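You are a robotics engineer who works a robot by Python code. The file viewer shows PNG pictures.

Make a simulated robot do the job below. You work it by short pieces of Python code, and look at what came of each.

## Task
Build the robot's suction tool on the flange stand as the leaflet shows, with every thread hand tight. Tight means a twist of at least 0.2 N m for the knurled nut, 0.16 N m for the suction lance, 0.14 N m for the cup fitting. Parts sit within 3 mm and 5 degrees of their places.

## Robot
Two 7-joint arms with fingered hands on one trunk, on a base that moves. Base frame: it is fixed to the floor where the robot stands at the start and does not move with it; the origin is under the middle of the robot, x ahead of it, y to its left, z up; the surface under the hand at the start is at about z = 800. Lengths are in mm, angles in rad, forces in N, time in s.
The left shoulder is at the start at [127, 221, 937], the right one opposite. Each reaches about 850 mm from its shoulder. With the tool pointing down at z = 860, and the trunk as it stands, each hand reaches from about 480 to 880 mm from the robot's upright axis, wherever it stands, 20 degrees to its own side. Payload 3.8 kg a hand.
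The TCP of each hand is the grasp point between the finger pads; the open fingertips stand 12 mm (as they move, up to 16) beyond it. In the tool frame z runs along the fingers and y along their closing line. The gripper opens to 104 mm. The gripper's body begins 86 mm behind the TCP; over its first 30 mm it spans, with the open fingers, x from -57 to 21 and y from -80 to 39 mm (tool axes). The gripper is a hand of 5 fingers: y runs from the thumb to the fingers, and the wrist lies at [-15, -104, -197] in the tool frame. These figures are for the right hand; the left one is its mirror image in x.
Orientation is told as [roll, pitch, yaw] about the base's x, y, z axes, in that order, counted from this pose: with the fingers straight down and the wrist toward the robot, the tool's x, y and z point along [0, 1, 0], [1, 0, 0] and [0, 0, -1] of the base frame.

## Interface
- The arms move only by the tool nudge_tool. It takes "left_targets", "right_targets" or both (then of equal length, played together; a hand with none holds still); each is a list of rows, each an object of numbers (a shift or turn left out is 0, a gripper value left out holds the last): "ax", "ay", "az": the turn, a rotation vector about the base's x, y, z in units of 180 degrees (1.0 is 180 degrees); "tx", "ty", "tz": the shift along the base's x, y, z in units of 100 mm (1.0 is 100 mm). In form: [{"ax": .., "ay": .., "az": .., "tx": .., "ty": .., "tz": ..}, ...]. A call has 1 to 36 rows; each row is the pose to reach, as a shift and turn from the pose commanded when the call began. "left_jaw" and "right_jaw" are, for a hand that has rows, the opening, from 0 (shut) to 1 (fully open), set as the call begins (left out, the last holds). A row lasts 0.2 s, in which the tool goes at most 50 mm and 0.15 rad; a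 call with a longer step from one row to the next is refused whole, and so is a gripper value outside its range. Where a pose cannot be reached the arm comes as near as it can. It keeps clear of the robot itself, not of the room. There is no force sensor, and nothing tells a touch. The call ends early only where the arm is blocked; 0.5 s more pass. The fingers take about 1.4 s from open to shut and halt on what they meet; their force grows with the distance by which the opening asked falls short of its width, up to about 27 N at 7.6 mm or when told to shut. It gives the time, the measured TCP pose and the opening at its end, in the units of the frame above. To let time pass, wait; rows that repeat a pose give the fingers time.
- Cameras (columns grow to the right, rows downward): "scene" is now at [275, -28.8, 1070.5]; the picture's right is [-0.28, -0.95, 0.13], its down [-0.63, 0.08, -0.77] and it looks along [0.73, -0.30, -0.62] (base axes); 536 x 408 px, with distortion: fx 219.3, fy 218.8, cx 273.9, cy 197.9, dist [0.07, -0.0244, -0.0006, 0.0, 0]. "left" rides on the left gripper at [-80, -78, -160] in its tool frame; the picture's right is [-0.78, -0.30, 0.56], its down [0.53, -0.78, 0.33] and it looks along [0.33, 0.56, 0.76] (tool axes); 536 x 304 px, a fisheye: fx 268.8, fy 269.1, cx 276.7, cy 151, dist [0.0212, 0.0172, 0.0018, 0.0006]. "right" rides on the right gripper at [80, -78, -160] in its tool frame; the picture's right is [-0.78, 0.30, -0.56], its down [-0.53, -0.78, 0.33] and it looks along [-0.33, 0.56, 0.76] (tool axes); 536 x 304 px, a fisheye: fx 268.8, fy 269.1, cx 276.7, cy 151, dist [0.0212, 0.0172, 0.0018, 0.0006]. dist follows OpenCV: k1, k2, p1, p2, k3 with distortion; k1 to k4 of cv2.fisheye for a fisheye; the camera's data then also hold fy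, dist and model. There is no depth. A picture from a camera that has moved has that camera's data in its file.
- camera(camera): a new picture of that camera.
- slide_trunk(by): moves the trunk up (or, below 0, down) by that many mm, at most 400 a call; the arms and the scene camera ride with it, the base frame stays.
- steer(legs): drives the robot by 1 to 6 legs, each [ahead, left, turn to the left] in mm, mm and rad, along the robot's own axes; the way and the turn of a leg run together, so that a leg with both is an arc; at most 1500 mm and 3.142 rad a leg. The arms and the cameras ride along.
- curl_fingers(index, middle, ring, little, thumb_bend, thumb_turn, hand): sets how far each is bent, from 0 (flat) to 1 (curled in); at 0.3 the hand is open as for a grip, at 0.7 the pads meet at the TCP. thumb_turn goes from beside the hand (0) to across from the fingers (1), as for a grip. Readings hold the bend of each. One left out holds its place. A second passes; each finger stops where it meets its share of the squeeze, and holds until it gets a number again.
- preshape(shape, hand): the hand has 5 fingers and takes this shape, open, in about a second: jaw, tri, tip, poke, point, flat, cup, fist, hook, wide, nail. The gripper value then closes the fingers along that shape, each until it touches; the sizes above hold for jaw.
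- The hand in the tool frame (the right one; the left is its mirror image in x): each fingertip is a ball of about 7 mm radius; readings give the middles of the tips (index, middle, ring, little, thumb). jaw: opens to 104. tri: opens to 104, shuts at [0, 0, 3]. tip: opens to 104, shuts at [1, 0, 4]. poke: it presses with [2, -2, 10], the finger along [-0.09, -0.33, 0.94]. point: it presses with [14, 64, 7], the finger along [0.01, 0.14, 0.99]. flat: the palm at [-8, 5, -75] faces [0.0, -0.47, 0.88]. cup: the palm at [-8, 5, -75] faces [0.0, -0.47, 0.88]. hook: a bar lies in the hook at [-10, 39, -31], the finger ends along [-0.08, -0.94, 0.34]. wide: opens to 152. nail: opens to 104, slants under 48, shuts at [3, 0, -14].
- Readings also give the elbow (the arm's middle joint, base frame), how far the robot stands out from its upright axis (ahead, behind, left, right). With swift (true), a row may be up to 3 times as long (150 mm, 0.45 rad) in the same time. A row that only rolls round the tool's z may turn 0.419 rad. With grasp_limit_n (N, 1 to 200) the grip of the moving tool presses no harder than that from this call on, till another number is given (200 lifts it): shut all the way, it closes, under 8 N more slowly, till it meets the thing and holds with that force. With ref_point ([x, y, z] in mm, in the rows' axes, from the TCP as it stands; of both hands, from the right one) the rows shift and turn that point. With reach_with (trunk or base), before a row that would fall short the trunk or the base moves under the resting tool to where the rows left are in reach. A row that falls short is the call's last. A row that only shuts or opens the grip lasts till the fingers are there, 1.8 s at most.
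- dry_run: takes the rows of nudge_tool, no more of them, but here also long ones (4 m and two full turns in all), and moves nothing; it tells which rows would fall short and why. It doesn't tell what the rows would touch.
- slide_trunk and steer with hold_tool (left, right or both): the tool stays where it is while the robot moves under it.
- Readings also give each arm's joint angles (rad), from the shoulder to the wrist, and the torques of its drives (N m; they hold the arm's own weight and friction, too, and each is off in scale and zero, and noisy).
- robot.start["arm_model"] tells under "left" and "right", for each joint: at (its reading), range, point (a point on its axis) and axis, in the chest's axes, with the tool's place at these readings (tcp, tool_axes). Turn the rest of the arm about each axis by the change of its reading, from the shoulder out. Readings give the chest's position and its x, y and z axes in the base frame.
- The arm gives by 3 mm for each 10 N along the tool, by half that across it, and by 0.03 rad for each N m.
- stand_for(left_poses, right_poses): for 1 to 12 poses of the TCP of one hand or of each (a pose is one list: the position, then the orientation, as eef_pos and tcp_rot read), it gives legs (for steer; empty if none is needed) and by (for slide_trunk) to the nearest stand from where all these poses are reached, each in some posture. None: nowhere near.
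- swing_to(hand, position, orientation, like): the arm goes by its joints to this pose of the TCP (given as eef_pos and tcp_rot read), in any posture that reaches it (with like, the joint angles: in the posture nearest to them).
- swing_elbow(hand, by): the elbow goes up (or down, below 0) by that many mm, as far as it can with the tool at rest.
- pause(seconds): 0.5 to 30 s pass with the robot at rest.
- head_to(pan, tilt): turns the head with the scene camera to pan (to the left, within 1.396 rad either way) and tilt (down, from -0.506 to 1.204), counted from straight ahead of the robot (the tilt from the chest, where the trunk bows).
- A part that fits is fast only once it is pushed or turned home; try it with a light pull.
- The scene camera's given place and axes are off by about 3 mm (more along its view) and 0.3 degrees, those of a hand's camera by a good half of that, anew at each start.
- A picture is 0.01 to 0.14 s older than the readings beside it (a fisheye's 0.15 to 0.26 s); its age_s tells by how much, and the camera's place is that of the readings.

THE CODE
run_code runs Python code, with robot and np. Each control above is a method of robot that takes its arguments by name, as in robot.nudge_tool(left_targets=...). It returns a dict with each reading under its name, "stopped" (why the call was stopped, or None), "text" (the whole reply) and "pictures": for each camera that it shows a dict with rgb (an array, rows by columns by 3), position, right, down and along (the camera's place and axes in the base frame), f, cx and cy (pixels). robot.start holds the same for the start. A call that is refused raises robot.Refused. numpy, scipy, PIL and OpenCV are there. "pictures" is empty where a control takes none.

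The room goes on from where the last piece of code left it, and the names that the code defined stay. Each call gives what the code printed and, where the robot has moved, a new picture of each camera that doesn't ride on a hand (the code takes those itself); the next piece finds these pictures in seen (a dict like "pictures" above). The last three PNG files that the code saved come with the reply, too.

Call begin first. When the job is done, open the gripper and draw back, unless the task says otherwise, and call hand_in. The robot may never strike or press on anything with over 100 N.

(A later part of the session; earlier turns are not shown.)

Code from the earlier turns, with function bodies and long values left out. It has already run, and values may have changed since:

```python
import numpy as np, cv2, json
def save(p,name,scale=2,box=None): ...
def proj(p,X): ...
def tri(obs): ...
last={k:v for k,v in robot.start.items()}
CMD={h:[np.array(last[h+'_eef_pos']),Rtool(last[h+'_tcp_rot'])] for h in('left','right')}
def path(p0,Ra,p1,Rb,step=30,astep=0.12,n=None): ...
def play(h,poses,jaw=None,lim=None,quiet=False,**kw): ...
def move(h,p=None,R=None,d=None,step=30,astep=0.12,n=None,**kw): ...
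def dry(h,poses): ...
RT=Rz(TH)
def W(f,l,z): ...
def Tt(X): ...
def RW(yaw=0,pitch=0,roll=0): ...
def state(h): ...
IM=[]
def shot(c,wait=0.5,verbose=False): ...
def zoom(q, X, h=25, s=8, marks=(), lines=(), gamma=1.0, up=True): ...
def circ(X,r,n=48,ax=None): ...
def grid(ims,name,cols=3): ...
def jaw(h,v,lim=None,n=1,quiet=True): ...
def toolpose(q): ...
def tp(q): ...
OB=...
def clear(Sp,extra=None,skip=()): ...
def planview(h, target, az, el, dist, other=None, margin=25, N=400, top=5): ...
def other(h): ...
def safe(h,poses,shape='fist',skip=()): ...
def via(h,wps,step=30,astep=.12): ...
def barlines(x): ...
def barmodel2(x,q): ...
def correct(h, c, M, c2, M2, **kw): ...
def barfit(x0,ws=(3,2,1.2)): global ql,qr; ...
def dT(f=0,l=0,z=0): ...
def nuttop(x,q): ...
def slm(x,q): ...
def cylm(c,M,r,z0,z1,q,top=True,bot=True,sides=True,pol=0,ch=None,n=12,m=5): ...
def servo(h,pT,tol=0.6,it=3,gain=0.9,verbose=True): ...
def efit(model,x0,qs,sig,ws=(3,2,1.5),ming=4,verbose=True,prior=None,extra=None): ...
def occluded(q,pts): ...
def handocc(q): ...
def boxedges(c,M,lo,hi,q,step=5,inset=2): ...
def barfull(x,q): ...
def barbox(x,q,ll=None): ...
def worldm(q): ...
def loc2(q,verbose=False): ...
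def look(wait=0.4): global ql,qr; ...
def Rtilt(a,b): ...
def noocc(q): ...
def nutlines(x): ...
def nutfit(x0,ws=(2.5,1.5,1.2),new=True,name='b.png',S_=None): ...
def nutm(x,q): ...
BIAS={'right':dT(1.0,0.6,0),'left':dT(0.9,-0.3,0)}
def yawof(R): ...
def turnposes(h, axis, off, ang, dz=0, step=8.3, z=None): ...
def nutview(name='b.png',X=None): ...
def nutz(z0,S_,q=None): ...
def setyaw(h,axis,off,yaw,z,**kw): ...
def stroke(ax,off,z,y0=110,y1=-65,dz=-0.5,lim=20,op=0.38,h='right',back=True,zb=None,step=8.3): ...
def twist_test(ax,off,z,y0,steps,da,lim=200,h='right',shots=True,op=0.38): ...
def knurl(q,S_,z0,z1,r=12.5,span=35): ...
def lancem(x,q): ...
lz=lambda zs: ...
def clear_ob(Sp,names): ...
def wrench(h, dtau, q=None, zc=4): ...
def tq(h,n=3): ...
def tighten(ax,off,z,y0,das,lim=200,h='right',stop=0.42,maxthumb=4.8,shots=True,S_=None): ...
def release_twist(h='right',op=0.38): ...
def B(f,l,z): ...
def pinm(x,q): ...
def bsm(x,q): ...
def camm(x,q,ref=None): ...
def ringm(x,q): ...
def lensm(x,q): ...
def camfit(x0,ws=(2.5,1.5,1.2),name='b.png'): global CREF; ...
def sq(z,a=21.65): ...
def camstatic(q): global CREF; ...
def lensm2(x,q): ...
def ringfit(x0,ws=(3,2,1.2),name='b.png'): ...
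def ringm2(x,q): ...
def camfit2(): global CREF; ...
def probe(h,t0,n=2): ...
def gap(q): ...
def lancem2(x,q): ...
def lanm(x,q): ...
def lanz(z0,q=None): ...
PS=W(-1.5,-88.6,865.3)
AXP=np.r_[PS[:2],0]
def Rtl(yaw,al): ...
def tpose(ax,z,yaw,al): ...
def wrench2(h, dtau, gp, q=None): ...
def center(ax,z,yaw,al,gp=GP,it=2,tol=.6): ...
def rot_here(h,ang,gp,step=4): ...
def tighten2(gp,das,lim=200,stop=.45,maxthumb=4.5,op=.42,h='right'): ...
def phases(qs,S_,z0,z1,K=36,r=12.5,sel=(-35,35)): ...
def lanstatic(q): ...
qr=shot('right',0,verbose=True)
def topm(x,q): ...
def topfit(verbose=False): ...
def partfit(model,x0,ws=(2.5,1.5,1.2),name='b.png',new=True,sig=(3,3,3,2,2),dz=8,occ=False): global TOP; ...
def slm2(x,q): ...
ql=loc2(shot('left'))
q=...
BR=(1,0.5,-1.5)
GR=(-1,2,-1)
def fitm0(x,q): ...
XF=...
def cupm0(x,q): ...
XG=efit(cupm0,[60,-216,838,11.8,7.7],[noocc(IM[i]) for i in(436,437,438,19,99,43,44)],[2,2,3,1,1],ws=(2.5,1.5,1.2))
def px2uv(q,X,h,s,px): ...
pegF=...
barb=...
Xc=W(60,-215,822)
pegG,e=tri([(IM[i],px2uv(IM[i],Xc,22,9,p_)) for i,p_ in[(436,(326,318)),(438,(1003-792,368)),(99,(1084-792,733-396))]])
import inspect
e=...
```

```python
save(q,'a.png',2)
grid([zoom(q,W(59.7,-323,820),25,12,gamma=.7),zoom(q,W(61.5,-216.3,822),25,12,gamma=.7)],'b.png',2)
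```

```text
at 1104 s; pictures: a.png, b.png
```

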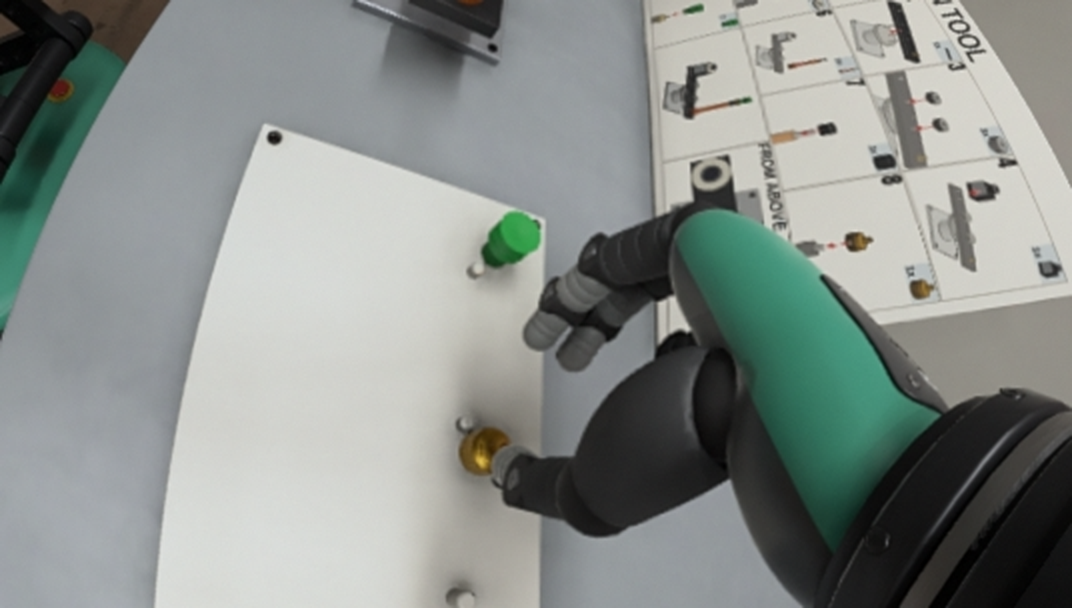

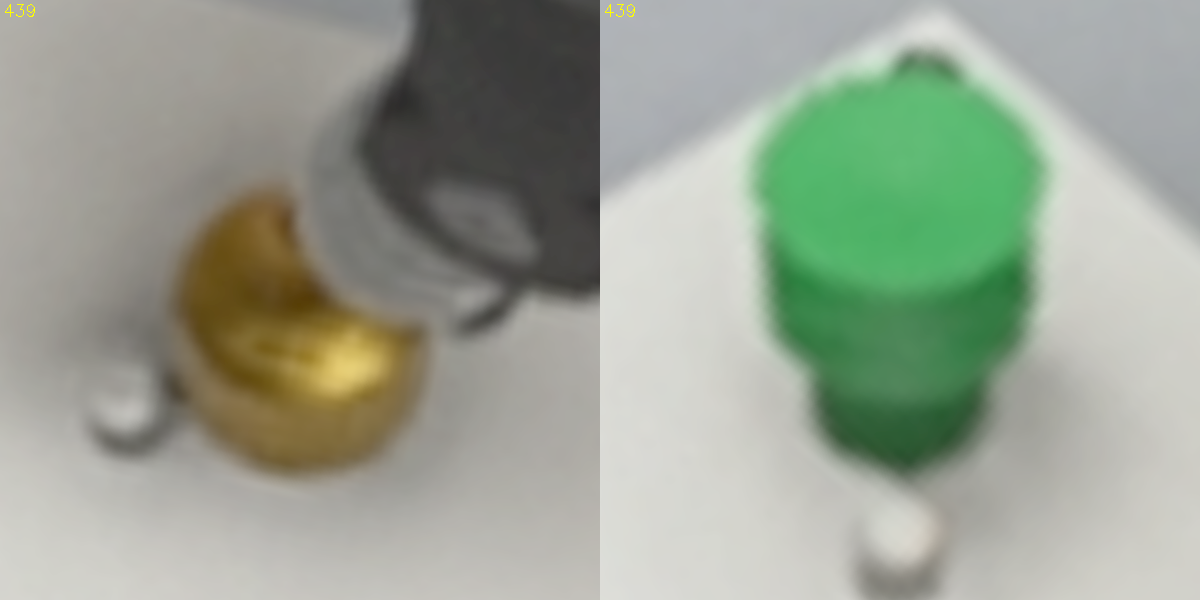

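```python
OFF=np.array([-0.5,0.8,0])
AXF=W(59.7,-323.0,0)
play('right',setyaw('right',AXF,OFF,40,870))
move('right',p=np.r_[CMD['right'][0][:2],842],step=10)
q=shot('right'); print(tp(q), q.get('nlm'))
p_,R_=toolpose(q); print('fitting in tool',R_.T@(W(59.7,-323,817)-p_)); print(np.array(last['right_fingertips']))
def fitm(x,q):
    c=W(*x[:3]); M=Rtilt(x[3],x[4])
    return cylm(c,M,10.2,0,13.5,q,top=False,n=16,m=6)
x=[59.7,-323,808.3,0,0]
save(q,'a.png',2)
grid([zoom(q,W(59.7,-323,820),25,12,gamma=.7),zoom(q,W(59.7,-323,820),25,12,gamma=.7,lines=[m[0] for m in fitm(x,q)]+[W(59.7,-323,0)+circ([0,0,z],r,30) for z,r in((822,10.2),(833,3))])],'b.png',2)
```

```text
right T[  60.63 -324.41  869.6 ] rpy [ 0.1 -0.4 39.8] err [ 0.66 -2.28 -0.4 ] rot [ 0.35 -0.23 -0.15] w 37.3 t 1105.4
right T[  59.02 -323.67  841.2 ] rpy [ 0.1 -0.3 40. ] err [-0.95 -1.54 -0.8 ] rot [ 0.26 -0.23 -0.04] w 37.3 t 1106.3
cam-pose 440 T[  58.1  -323.19  839.83] rpy [-0.04 -0.37 39.89] nlm 1 1
fitting in tool [-0.86  1.2  22.84]
[[  9.4  25.9   4.7]
 [ -8.2  26.3   4.4]
 [-25.2  -7.4 -55.1]
 [-35.4  -8.5 -62.2]
 [  0.5 -26.9   2.6]]
at 1107 s; pictures: scene, a.png, b.png
```

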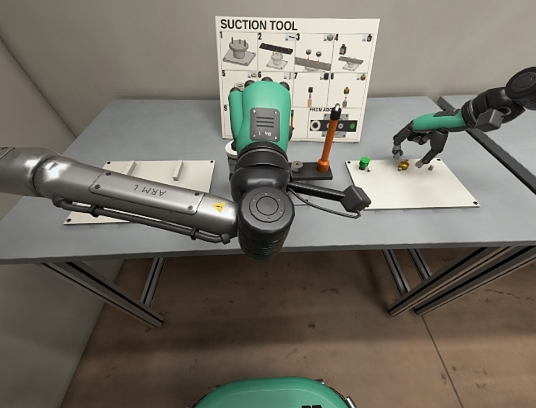

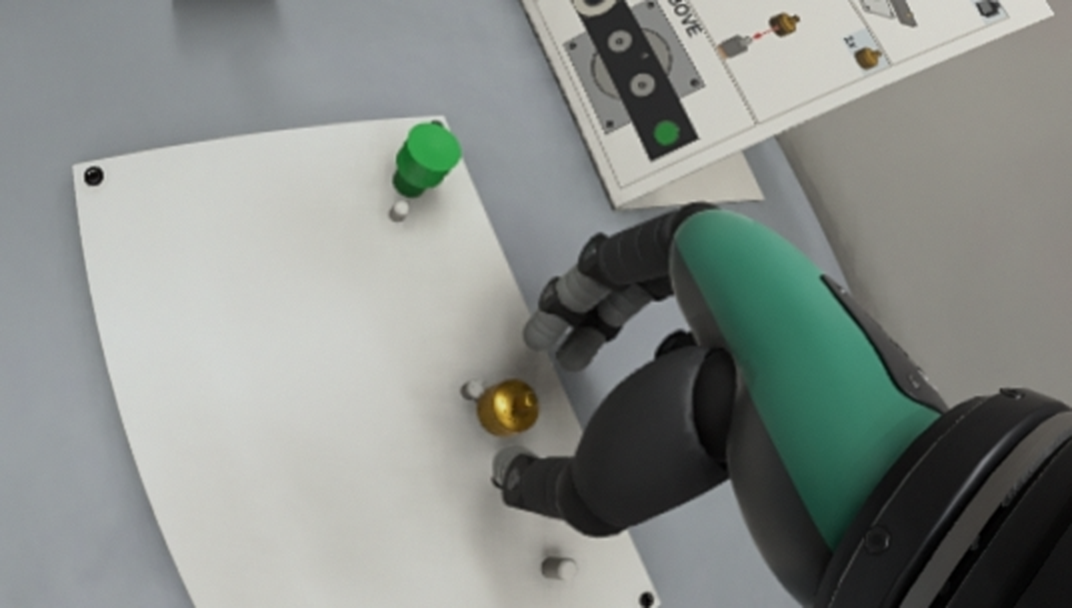

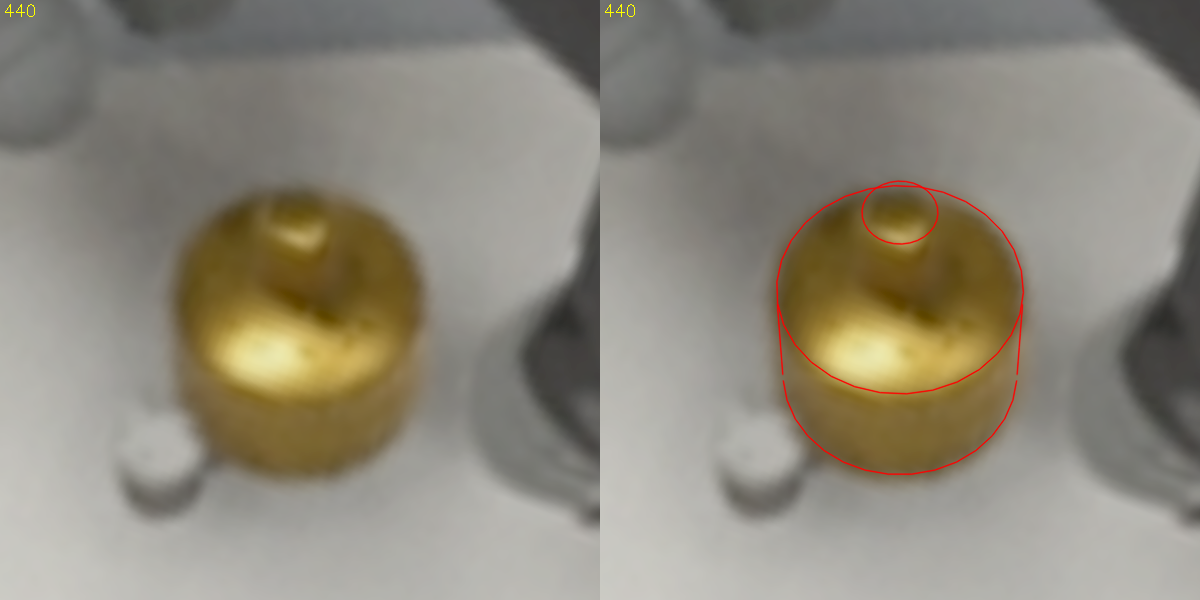

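```python
t0=tq('right',2)
move('right',p=np.r_[CMD['right'][0][:2],826],step=6)
q=shot('right'); print(tp(q)); print(wrench('right',tq('right',2)-t0))
move('right',p=np.r_[CMD['right'][0][:2],822.8],step=6)
q=shot('right'); print(tp(q)); print(wrench('right',tq('right',2)-t0))
p_,R_=toolpose(q); print('fitting in tool',R_.T@(W(59.7,-323,817)-p_))
grid([zoom(q,W(59.7,-323,820),35,10,gamma=.7,lines=[m[0] for m in fitm(x,q)])],'b.png',1)
```

```text
right T[  59.17 -322.74  823.4 ] rpy [ 0.  -0.3 40. ] err [-0.79 -0.61 -2.6 ] rot [ 0.18 -0.22 -0.04] w 37.3 t 1108.1
cam-pose 441 T[  59.52 -323.96  824.96] rpy [-0.07 -0.33 39.96] nlm 1
[-0.13 -0.19  0.2  -0.06 -0.22 -0.2   0.01]
right T[  59.13 -323.95  819.7 ] rpy [-0.  -0.4 40. ] err [-0.83 -1.82 -3.1 ] rot [ 0.26 -0.31  0.02] w 37.3 t 1109.7
cam-pose 442 T[  58.81 -323.42  821.23] rpy [-0.04 -0.32 39.94] nlm 1
[-0.21 -0.05  0.31  0.1  -0.19 -0.31  0.03]
fitting in tool [-0.25  0.93  4.23]
at 1111 s; pictures: scene, b.png
```

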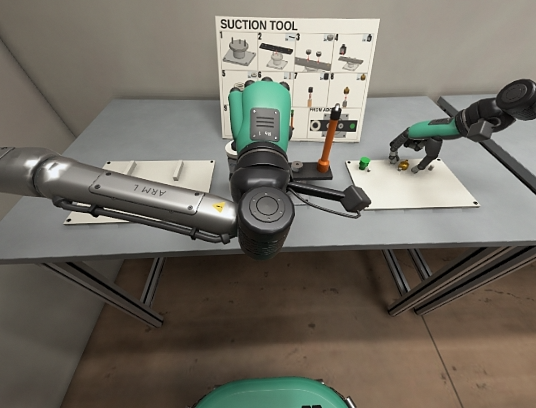

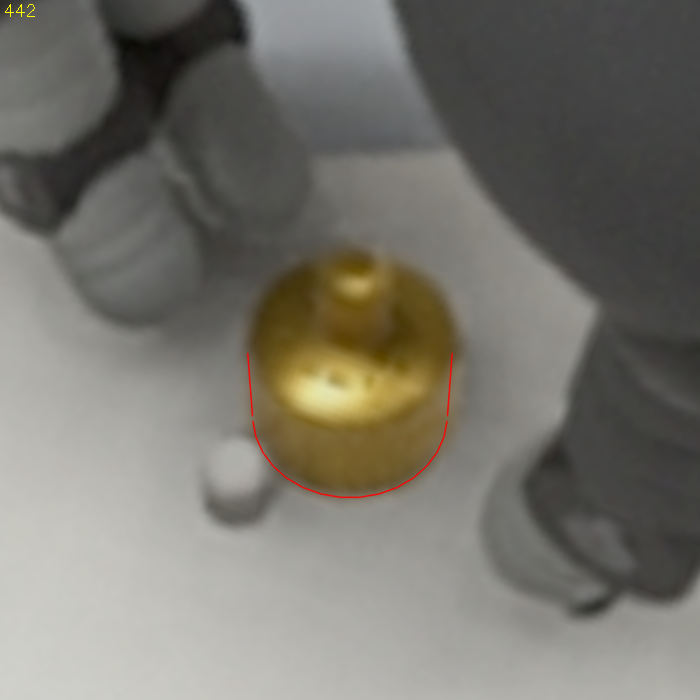

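```python
jaw('right',0,lim=7,n=3); print(state('right'), np.array(last['right_fingertips'])[[0,1,4]].ravel()); print(wrench('right',tq('right',2)-t0))
q1=shot('right')
jaw('right',0,lim=14,n=3); print(state('right'), np.array(last['right_fingertips'])[[0,1,4]].ravel()); print(wrench('right',tq('right',2)-t0))
q=shot('right'); print(tp(q))
grid([zoom(q_,W(59.7,-323,820),30,10,gamma=.7,lines=[m[0] for m in fitm(x,q_)]) for q_ in (q1,q)],'b.png',2)
```

```text
right T[  59.32 -323.87  819.7 ] rpy [-0.  -0.4 40. ] err [-0.65 -1.74 -3.1 ] rot [ 0.26 -0.31  0.02] w 14.7 t 1112.7 [  8.2  15.1   4.   -9.1  12.4   4.9   0.4 -16.4   2.6]
[-0.29 -0.01  0.27  0.18 -0.22 -0.28 -0.01]
right T[  59.36 -323.97  819.8 ] rpy [-0.  -0.4 40. ] err [-0.61 -1.84 -3.  ] rot [ 0.26 -0.31  0.02] w 14.4 t 1114.4 [  8.6  14.    3.6  -9.1  12.4   4.9  -0.3 -14.9   3.5]
[-0.34  0.17  0.06  0.35 -0.15 -0.07  0.  ]
cam-pose 444 T[  59.11 -323.36  821.21] rpy [-0.05 -0.34 39.94] nlm 1
at 1115 s; pictures: scene, b.png
```

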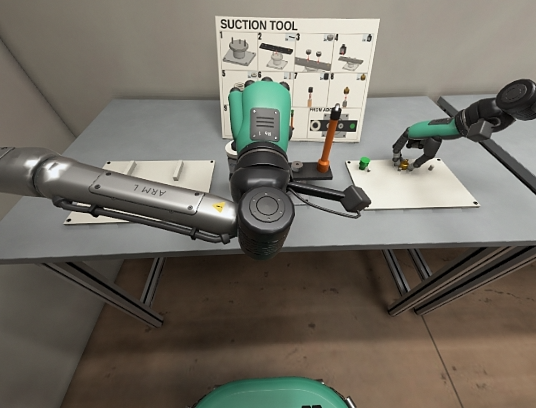

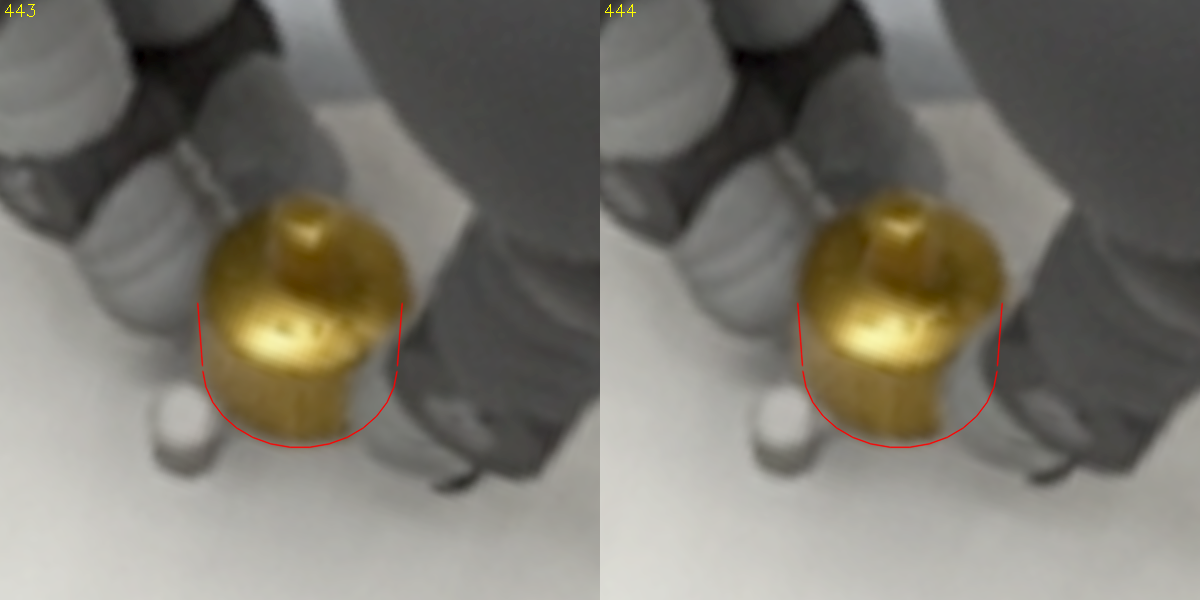

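```python
qg=q
move('right',d=[0,0,20],step=4)
q=shot('right'); print(tp(q), np.array(last['right_fingertips'])[[0,1,4]].ravel())
p_,R_=toolpose(q)
grid([zoom(q,p_+R_@[0,0,2],35,10,gamma=.7)],'b.png',1)
```

```text
right T[  60.34 -323.99  841.7 ] rpy [ 0.  -0.3 40. ] err [ 0.38 -1.86 -1.1 ] rot [ 0.18 -0.22  0.02] w 14.4 t 1116.8
cam-pose 445 T[  58.92 -324.04  841.32] rpy [-0.03 -0.32 39.96] nlm 1 [  8.6  14.    3.6  -9.1  12.4   4.9  -0.3 -14.9   3.5]
at 1117 s; pictures: scene, b.png
```

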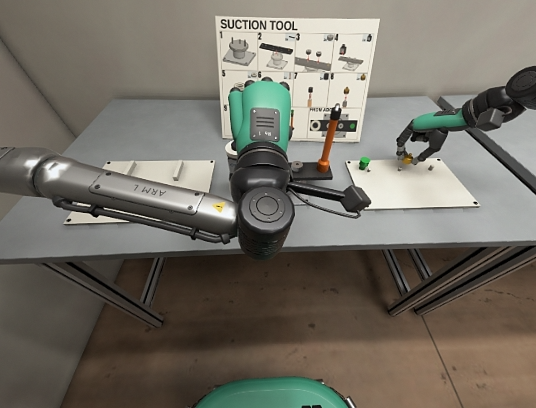

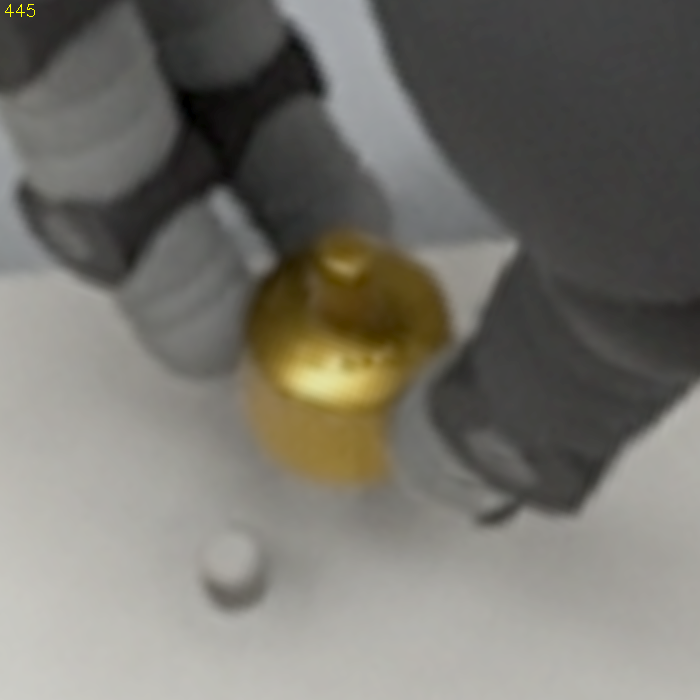

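```python
p0,Ra=CMD['right']
pA=W(40,-310,1000); pB=W(15,-220,1062)
pC=np.array(AXP)+BIAS['right']-RW(80)@OFF; pC[2]=1062
ps=path(p0,Ra,W(59,-322,900),RW(40),25,.12,None)
ps+=path(*ps[-1],pA,RW(60),25,.12,None); ps+=path(*ps[-1],pB,RW(75),25,.12,None); ps+=path(*ps[-1],pC,RW(80),20,.12,None)
print(len(ps)); print(dry('right',ps)); safe('right',ps,'tri')
```

```text
20
every row is in reach
right fingertips at the last pose, as now bent (base frame): [[668.0, -242.0, 1057.0], [682.0, -252.0, 1057.0], [687.0, -275.0, 1126.0], [696.0, -283.0, 1131.0], [660.0, -271.0, 1058.0]]
clear [7, 26, 45, 65, 85, 105, 125, 145, 148, 131, 116, 104, 95, 78, 62, 48, 36, 29, 29, 34] ikerr 0 q [ 2.11  0.75 -1.47  1.35  2.16 -1.43 -0.72]
at 1117 s; pictures: scene
```

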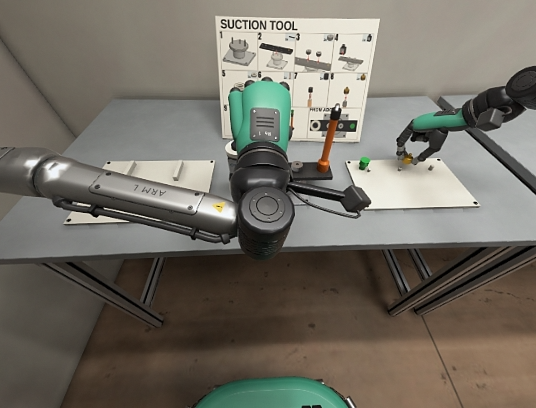

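```python
play('right',ps)
move('right',p=np.r_[CMD['right'][0][:2],1040],step=8)
look(); print(tp(qr)); print(np.array(last['right_fingertips'])[[0,1,4]].ravel())
TOP=topfit(True)
p_,R_=toolpose(qr); c=Tt(p_+R_@[-0.2,1.0,12.6]); print(c)
x=[*c,0,0]
grid([zoom(q,W(*TOP,1022),30,10,gamma=.7) for q in (ql,qr)]+[zoom(q,W(*TOP,1022),30,10,gamma=.7,lines=[m[0] for m in fitm(x,q)]+[(m[0],(0,0,255)) for m in topm(TOP,q)]) for q in (ql,qr)],'b.png',2)
```

```text
right T[  -1.18  -89.53 1061.5 ] rpy [ 0.2 -0.1 80. ] err [-0.25 -1.23 -0.5 ] rot [ 0.14  0.15 -0.05] w 14.2 t 1121.9
right T[  -0.39  -90.39 1039.5 ] rpy [ 0.2 -0.1 80. ] err [ 0.54 -2.09 -0.5 ] rot [ 0.14  0.15 -0.05] w 14.2 t 1122.9
cam-pose 446 T[  -2.22  -90.73 1039.66] rpy [ 0.19  0.01 79.52] nlm 1
[  9.2  13.4   2.   -9.1  12.4   4.9   0.2 -16.5   3.1]
fit [ -1.65 -88.61] sd [0.14 0.07] n 50 med px 0.28
[  -1.88  -89.77 1027.06]
at 1123 s; pictures: scene, b.png
```

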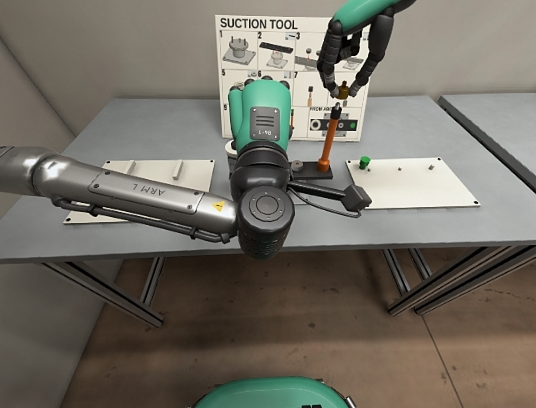

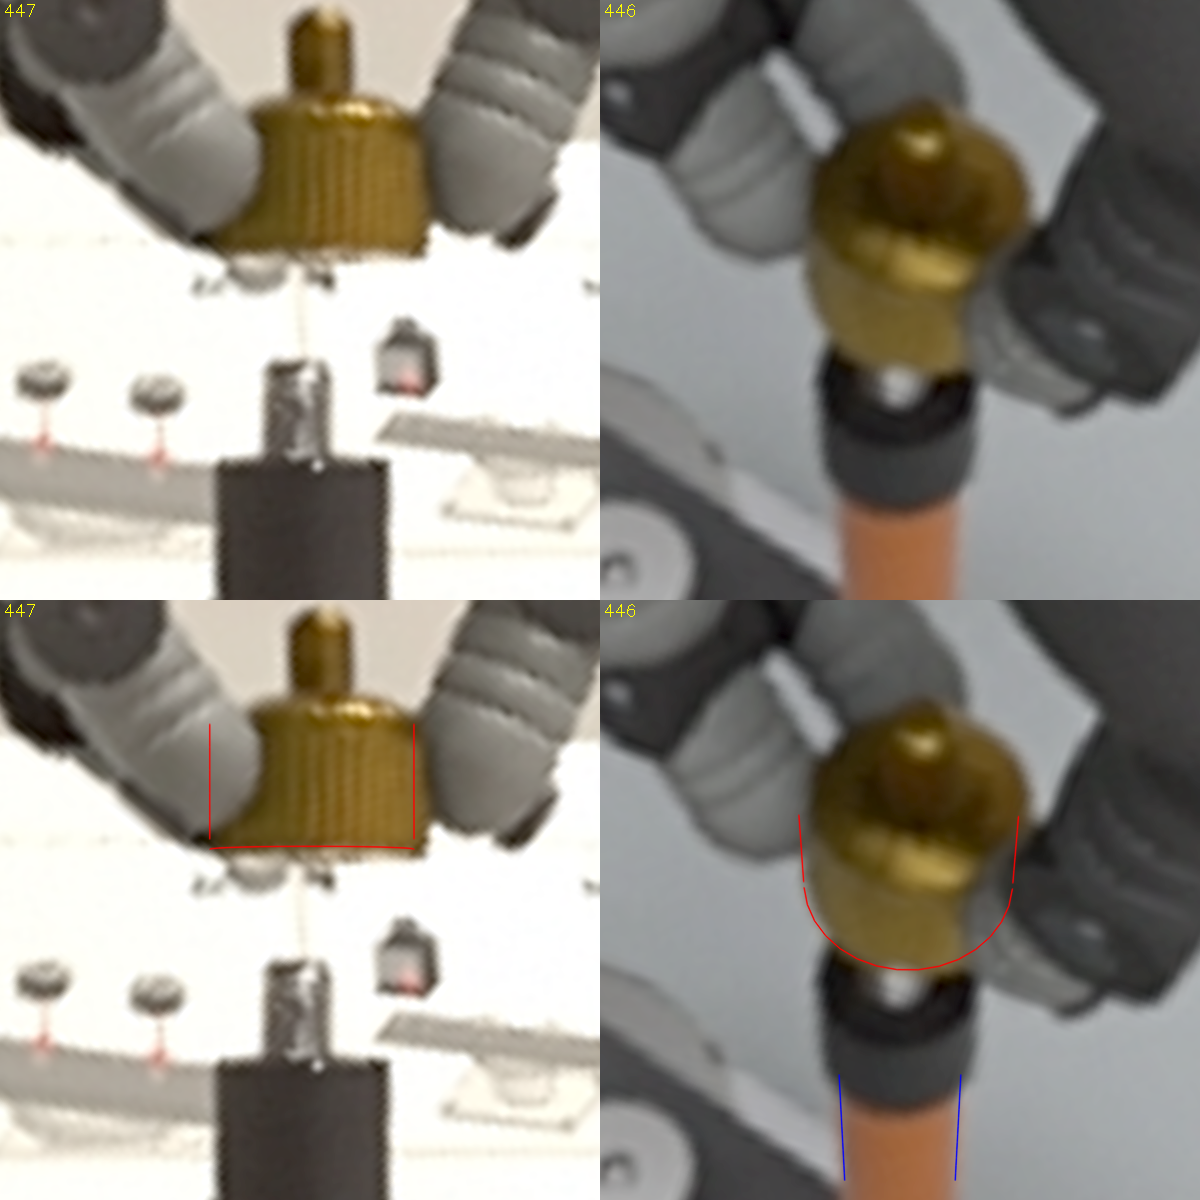

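```python
def ftm(x,q):
    c=W(*x[:3]); M=Rtilt(x[3],x[4]); r=10.45
    if q['cam']=='right':
        a=cylm(c,M,r,0,14,q,n=24,m=6,ch=BR)
        return [(a[0][0][:8],0,BR),(a[0][0][-8:],0,BR),(a[1][0][1:13],0,BR),a[2],a[3]]
    a=cylm(c,M,r,0,3,q,top=False,n=16,m=4,ch=BR); b=cylm(c,M,3.1,16.5,22,q,top=False,bot=False,m=8)
    return [(a[0][0][2:-2],0,BR),a[1],a[2]]+b
print(BR,GR)
x=partfit(ftm,[-1.9,-91,1026.5,0,0],new=False,dz=-4)
```

```text
(1, 0.5, -1.5) (-1, 2, -1)
fit [  -0.97  -90.99 1025.9    -0.91   -2.93] sd [0.12 0.13 0.15 0.51 0.92] n 70 med px 0.29
top [ -1.65 -88.61] rel [ 0.67 -2.38] z 1025.9 in tool [-1.31 -0.03 13.76] tcp z 1039.7 tips [  9.2  13.4   2.   -9.1  12.4   4.9   0.2 -16.5   3.1]
at 1123 s; pictures: b.png
```

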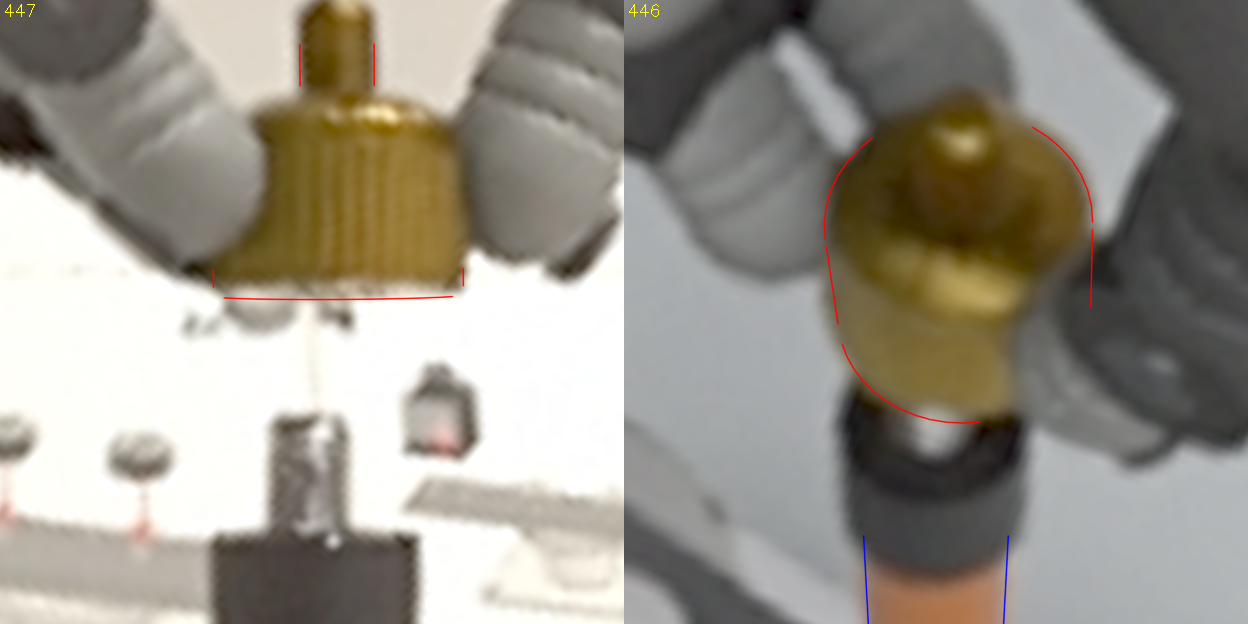

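```python
def ftm(x,q):
    c=W(*x[:3]); M=Rtilt(x[3],x[4]); r=10.5
    if q['cam']=='right':
        a=cylm(c,M,r,0,14,q,n=24,m=6,ch=BR)
        return [(a[0][0][:7],0,BR),(a[0][0][-7:],0,BR),(a[1][0][0:9],0,BR),a[3]]
    a=cylm(c,M,r,0,2.5,q,top=False,n=20,m=3); b=cylm(c,M,3.2,16.5,21.5,q,top=False,bot=False,m=8)
    return [(a[0][0][10:-1],0,None),(a[0][0][3:6],0,None),a[1]]+b
x=partfit(ftm,[-1.9,-91,1026.8,0,0],new=False,dz=-4,sig=(3,3,3,1,1))
```

```text
fit [  -1.25  -90.88 1026.04   -0.16   -0.54] sd [0.11 0.11 0.11 0.39 0.78] n 59 med px 0.2
top [ -1.65 -88.61] rel [ 0.4  -2.27] z 1026.04 in tool [-1.02  0.02 13.62] tcp z 1039.7 tips [  9.2  13.4   2.   -9.1  12.4   4.9   0.2 -16.5   3.1]
at 1123 s; pictures: b.png
```

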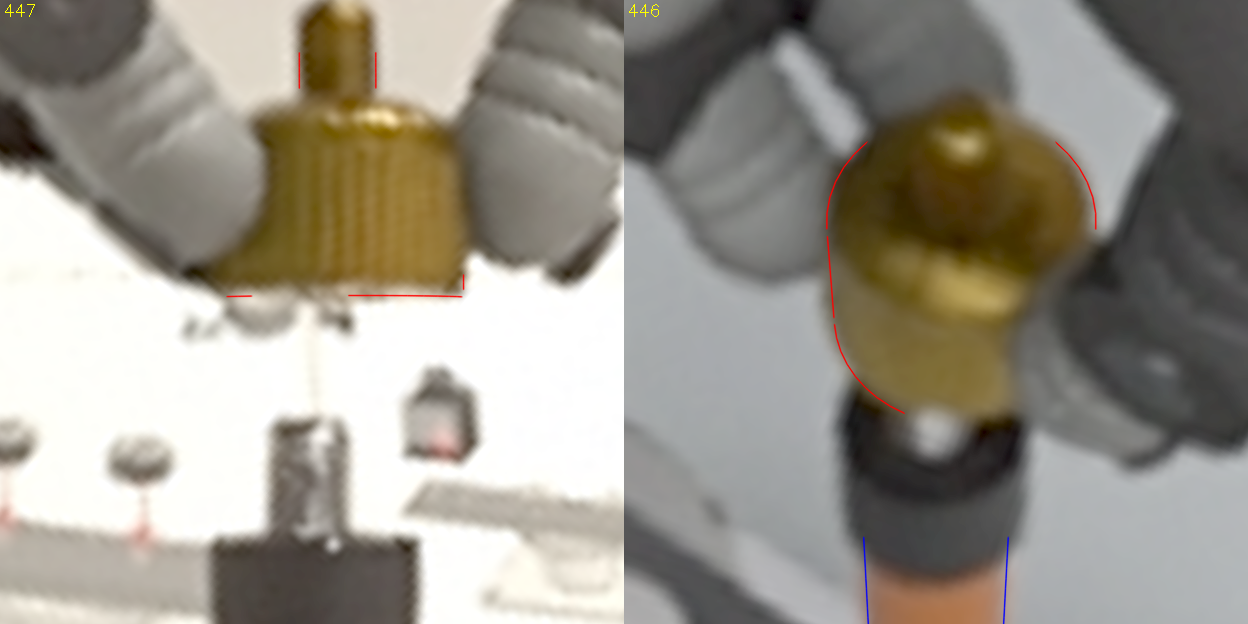

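```python
move('right',d=dT(-0.4,2.3,-7),step=4)
x=partfit(ftm,[-1.6,-88.6,1019.6,0,0],dz=-4,sig=(3,3,3,1,1))
```

```text
right T[  -1.81  -88.81 1031.1 ] rpy [ 0.2 -0.1 80. ] err [-0.48 -2.81 -1.9 ] rot [ 0.14  0.15 -0.05] w 13.1 t 1124.1
fit [  -2.48  -89.32 1019.14    0.22   -0.18] sd [0.12 0.11 0.12 0.42 0.72] n 60 med px 0.18
top [ -1.54 -88.56] rel [-0.94 -0.76] z 1019.14 in tool [-0.18 -0.41 13.12] tcp z 1032.3 tips [  8.   13.9   4.8  -9.3  12.5   4.3   1.6 -15.7   2.5]
at 1125 s; pictures: scene, b.png
```

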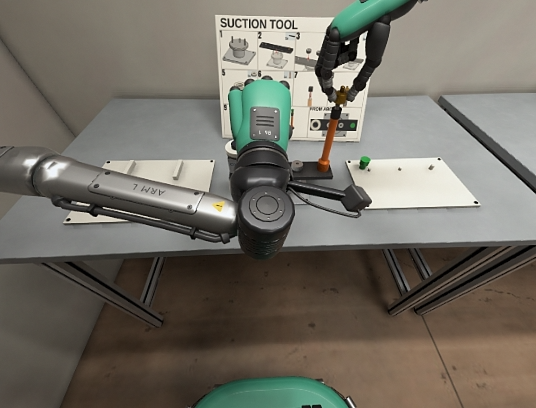

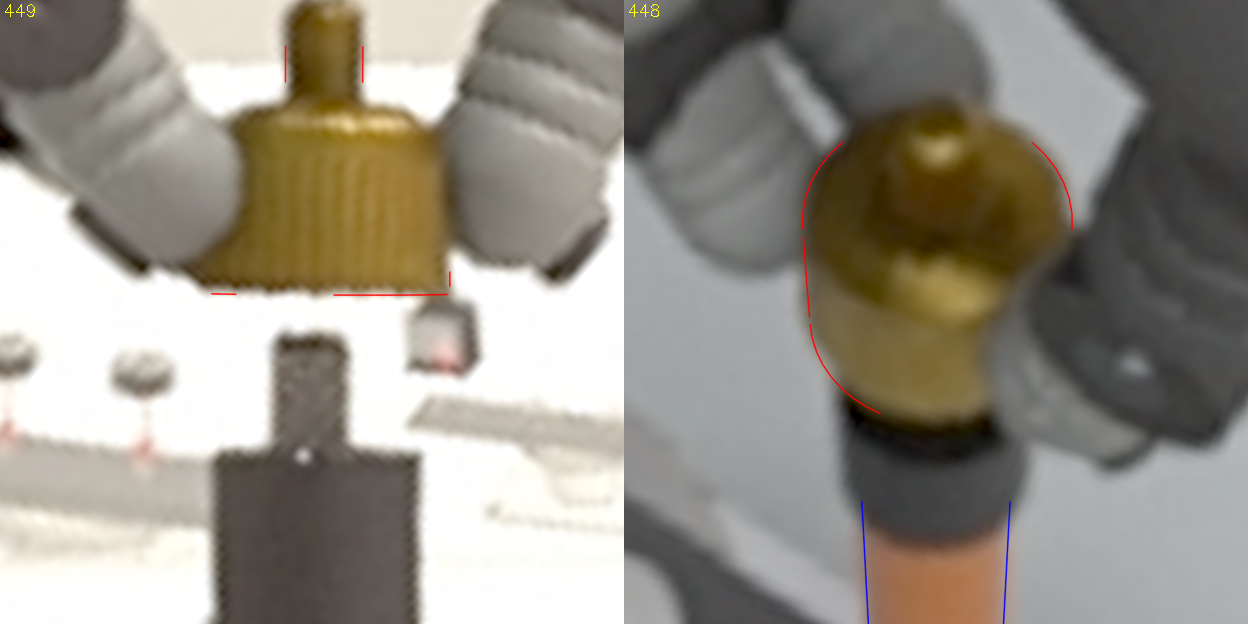

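```python
move('right',d=dT(0.8,1.0,-2),n=2)
x=partfit(ftm,[-1.6,-88.6,1017.2,0,0],dz=-4,sig=(3,3,3,1,1))
t0=tq('right',3)
```

```text
right T[  -0.98  -86.63 1028.6 ] rpy [ 0.2 -0.1 80. ] err [-0.45 -1.63 -2.4 ] rot [ 0.14  0.15 -0.05] w 13.1 t 1125.2
fit [  -2.51  -88.18 1017.02    0.52    1.32] sd [0.15 0.14 0.13 0.46 0.96] n 58 med px 0.15
top [ -1.66 -88.59] rel [-0.86  0.41] z 1017.02 in tool [-0.3   0.01 13.78] tcp z 1030.8 tips [  8.   13.9   4.8  -9.3  12.5   4.3   1.6 -15.7   2.5]
at 1127 s; pictures: scene, b.png
```

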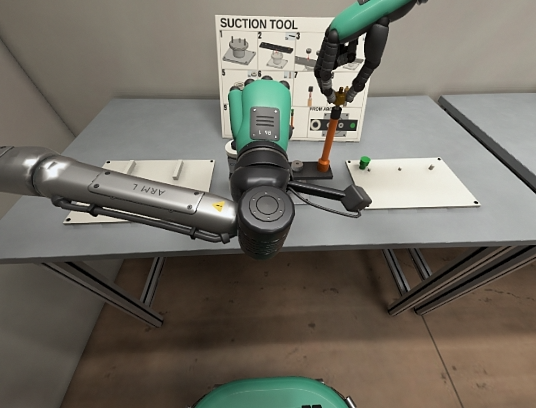

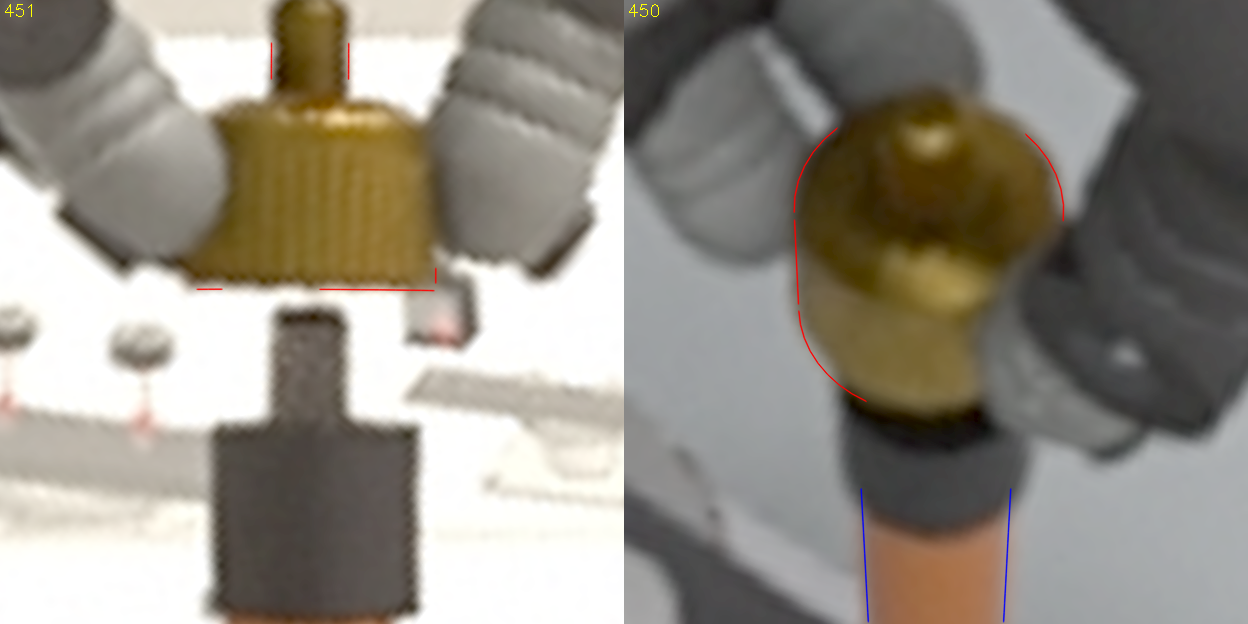

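```python
move('right',d=dT(0.7,-0.2,-1),n=1)
x=partfit(ftm,[-1.8,-88.5,1016.2,0,0],dz=-4,sig=(3,3,3,.7,.7),name=None)
t0=tq('right',3)
for k in range(3):
    move('right',d=[0,0,-2.5],n=1,quiet=True); w=wrench('right',tq('right',2)-t0); print('w',w)
    x=partfit(ftm,[x[0],x[1],x[2]-(2.5 if w[5]<1 else 1),0,0],dz=-4,sig=(3,3,3,.7,.7))
    if w[5]>2: break
```

```text
right T[  -0.59  -86.79 1028.2 ] rpy [ 0.2 -0.1 80. ] err [-0.76 -1.59 -1.8 ] rot [ 0.14  0.15 -0.05] w 13.8 t 1127.2
fit [  -1.27  -87.81 1016.75   -0.34    2.2 ] sd [0.13 0.13 0.11 0.41 0.82] n 57 med px 0.12
top [ -1.65 -88.66] rel [0.39 0.84] z 1016.75 in tool [-0.75  0.17 12.8 ] tcp z 1029.6 tips [  8.6  13.9   3.3  -9.4  13.4   4.4  -0.3 -14.5   3.2]
w [-0.31  0.31 -0.17  0.36  0.25  0.17 -0.02]
fit [  -1.57  -88.07 1013.23   -0.99   -0.07] sd [0.13 0.19 0.15 0.65 0.59] n 60 med px 0.26
top [ -1.56 -88.64] rel [-0.01  0.57] z 1013.23 in tool [-0.78  0.18 13.14] tcp z 1026.4 tips [  8.6  13.9   3.3  -9.4  13.4   4.4  -0.3 -14.5   3.2]
w [ 0.    0.38  0.24  0.07  0.37 -0.24 -0.01]
fit [  -1.28  -88.29 1011.54   -0.16   -0.55] sd [0.12 0.12 0.1  0.4  0.66] n 59 med px 0.18
top [ -1.63 -88.57] rel [0.36 0.27] z 1011.54 in tool [-0.5  -0.27 12.77] tcp z 1024.3 tips [  8.2  14.2   2.8  -9.1  11.9   3.3   0.3 -15.5   3.3]
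w [-0.88  1.16 -2.53  1.06  0.98  2.54 -0.01]
fit [  -1.11  -88.59 1009.88   -0.48    0.23] sd [0.12 0.11 0.11 0.4  0.65] n 58 med px 0.2
top [ -1.59 -88.61] rel [0.47 0.02] z 1009.88 in tool [-0.84 -0.31 12.17] tcp z 1022.1 tips [  8.2  14.2   2.8  -9.1  11.9   3.3   0.3 -15.5   3.3]
at 1134 s; pictures: scene, b.png
```

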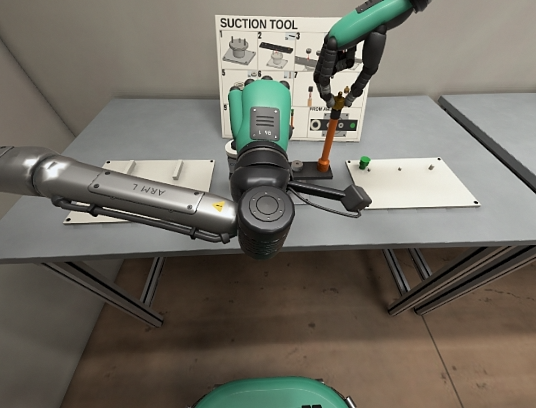

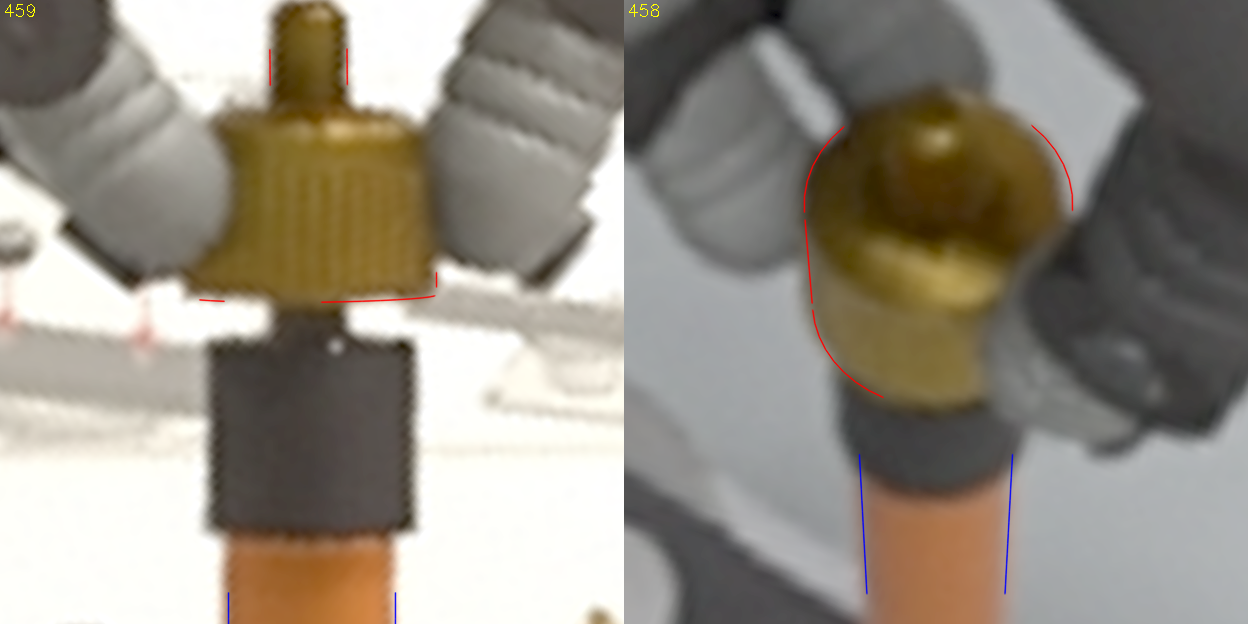

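```python
BIAS['right']=dT(1.8,2.0,0); OFF=np.array([-0.6,0.1,0])
move('right',d=[0,0,-1.2],n=1,quiet=True); print('w',wrench('right',tq('right',2)-t0))
def zfit(q,z0,name=None):
    def m(x,q):
        c=W(*x[:3]); a=cylm(c,RT,10.5,0,2.5,q,top=False,n=20,m=3); b=cylm(c,RT,3.2,16.5,21.5,q,top=False,bot=False,m=8)
        return [(a[0][0][3:-3],0,None)]+b
    x=efit(m,[TOP[0],TOP[1],z0],[noocc(q)],[.3,1,2],ws=(1.5,1.2),verbose=False); return x
qs=[ql]
for k in range(3):
    r=play('right',turnposes('right',AXP,OFF,-47,dz=-0.15),quiet=True)
    q=loc2(shot('left')); qs.append(q); print(state('right'),np.array(last['right_fingertips'])[[0,1,4]].ravel(), zfit(q,1009.8))
    if r['stopped']: break
t1=tq('right',2)
grid([zoom(q,W(*TOP,1014),24,12,gamma=.6) for q in qs],'b.png',2)
```

```text
w [-0.18  2.16 -3.56  0.54  2.09  3.57 -0.01]
right T[  -1.6   -86.45 1022.5 ] rpy [-0.1 -0.2 33. ] err [-1.49 -0.3   1.35] rot [-0.   -0.21  0.03] w 14.1 t 1136.5 [  8.   13.4   2.5  -8.   12.8   4.6  -0.7 -15.7   3.3] [  -1.61  -88.28 1009.42]
right T[  -1.91  -86.48 1022.1 ] rpy [  0.1  -0.2 -13.9] err [-2.26 -0.48  1.1 ] rot [ 0.06 -0.25  0.1 ] w 13.8 t 1138.6 [  8.   13.4   2.5  -8.   12.8   4.6   0.6 -14.9   2.7] [  -1.59  -88.14 1009.76]
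right T[  -1.18  -86.17 1021.  ] rpy [  0.   -0.2 -60.9] err [-1.95  0.05  0.15] rot [-0.2  -0.11  0.12] w 13.7 t 1140.7 [  8.   13.4   2.5  -7.9  11.9   3.6   0.9 -15.8   3.6] [  -1.6   -88.46 1009.43]
at 1141 s; pictures: scene, b.png
```

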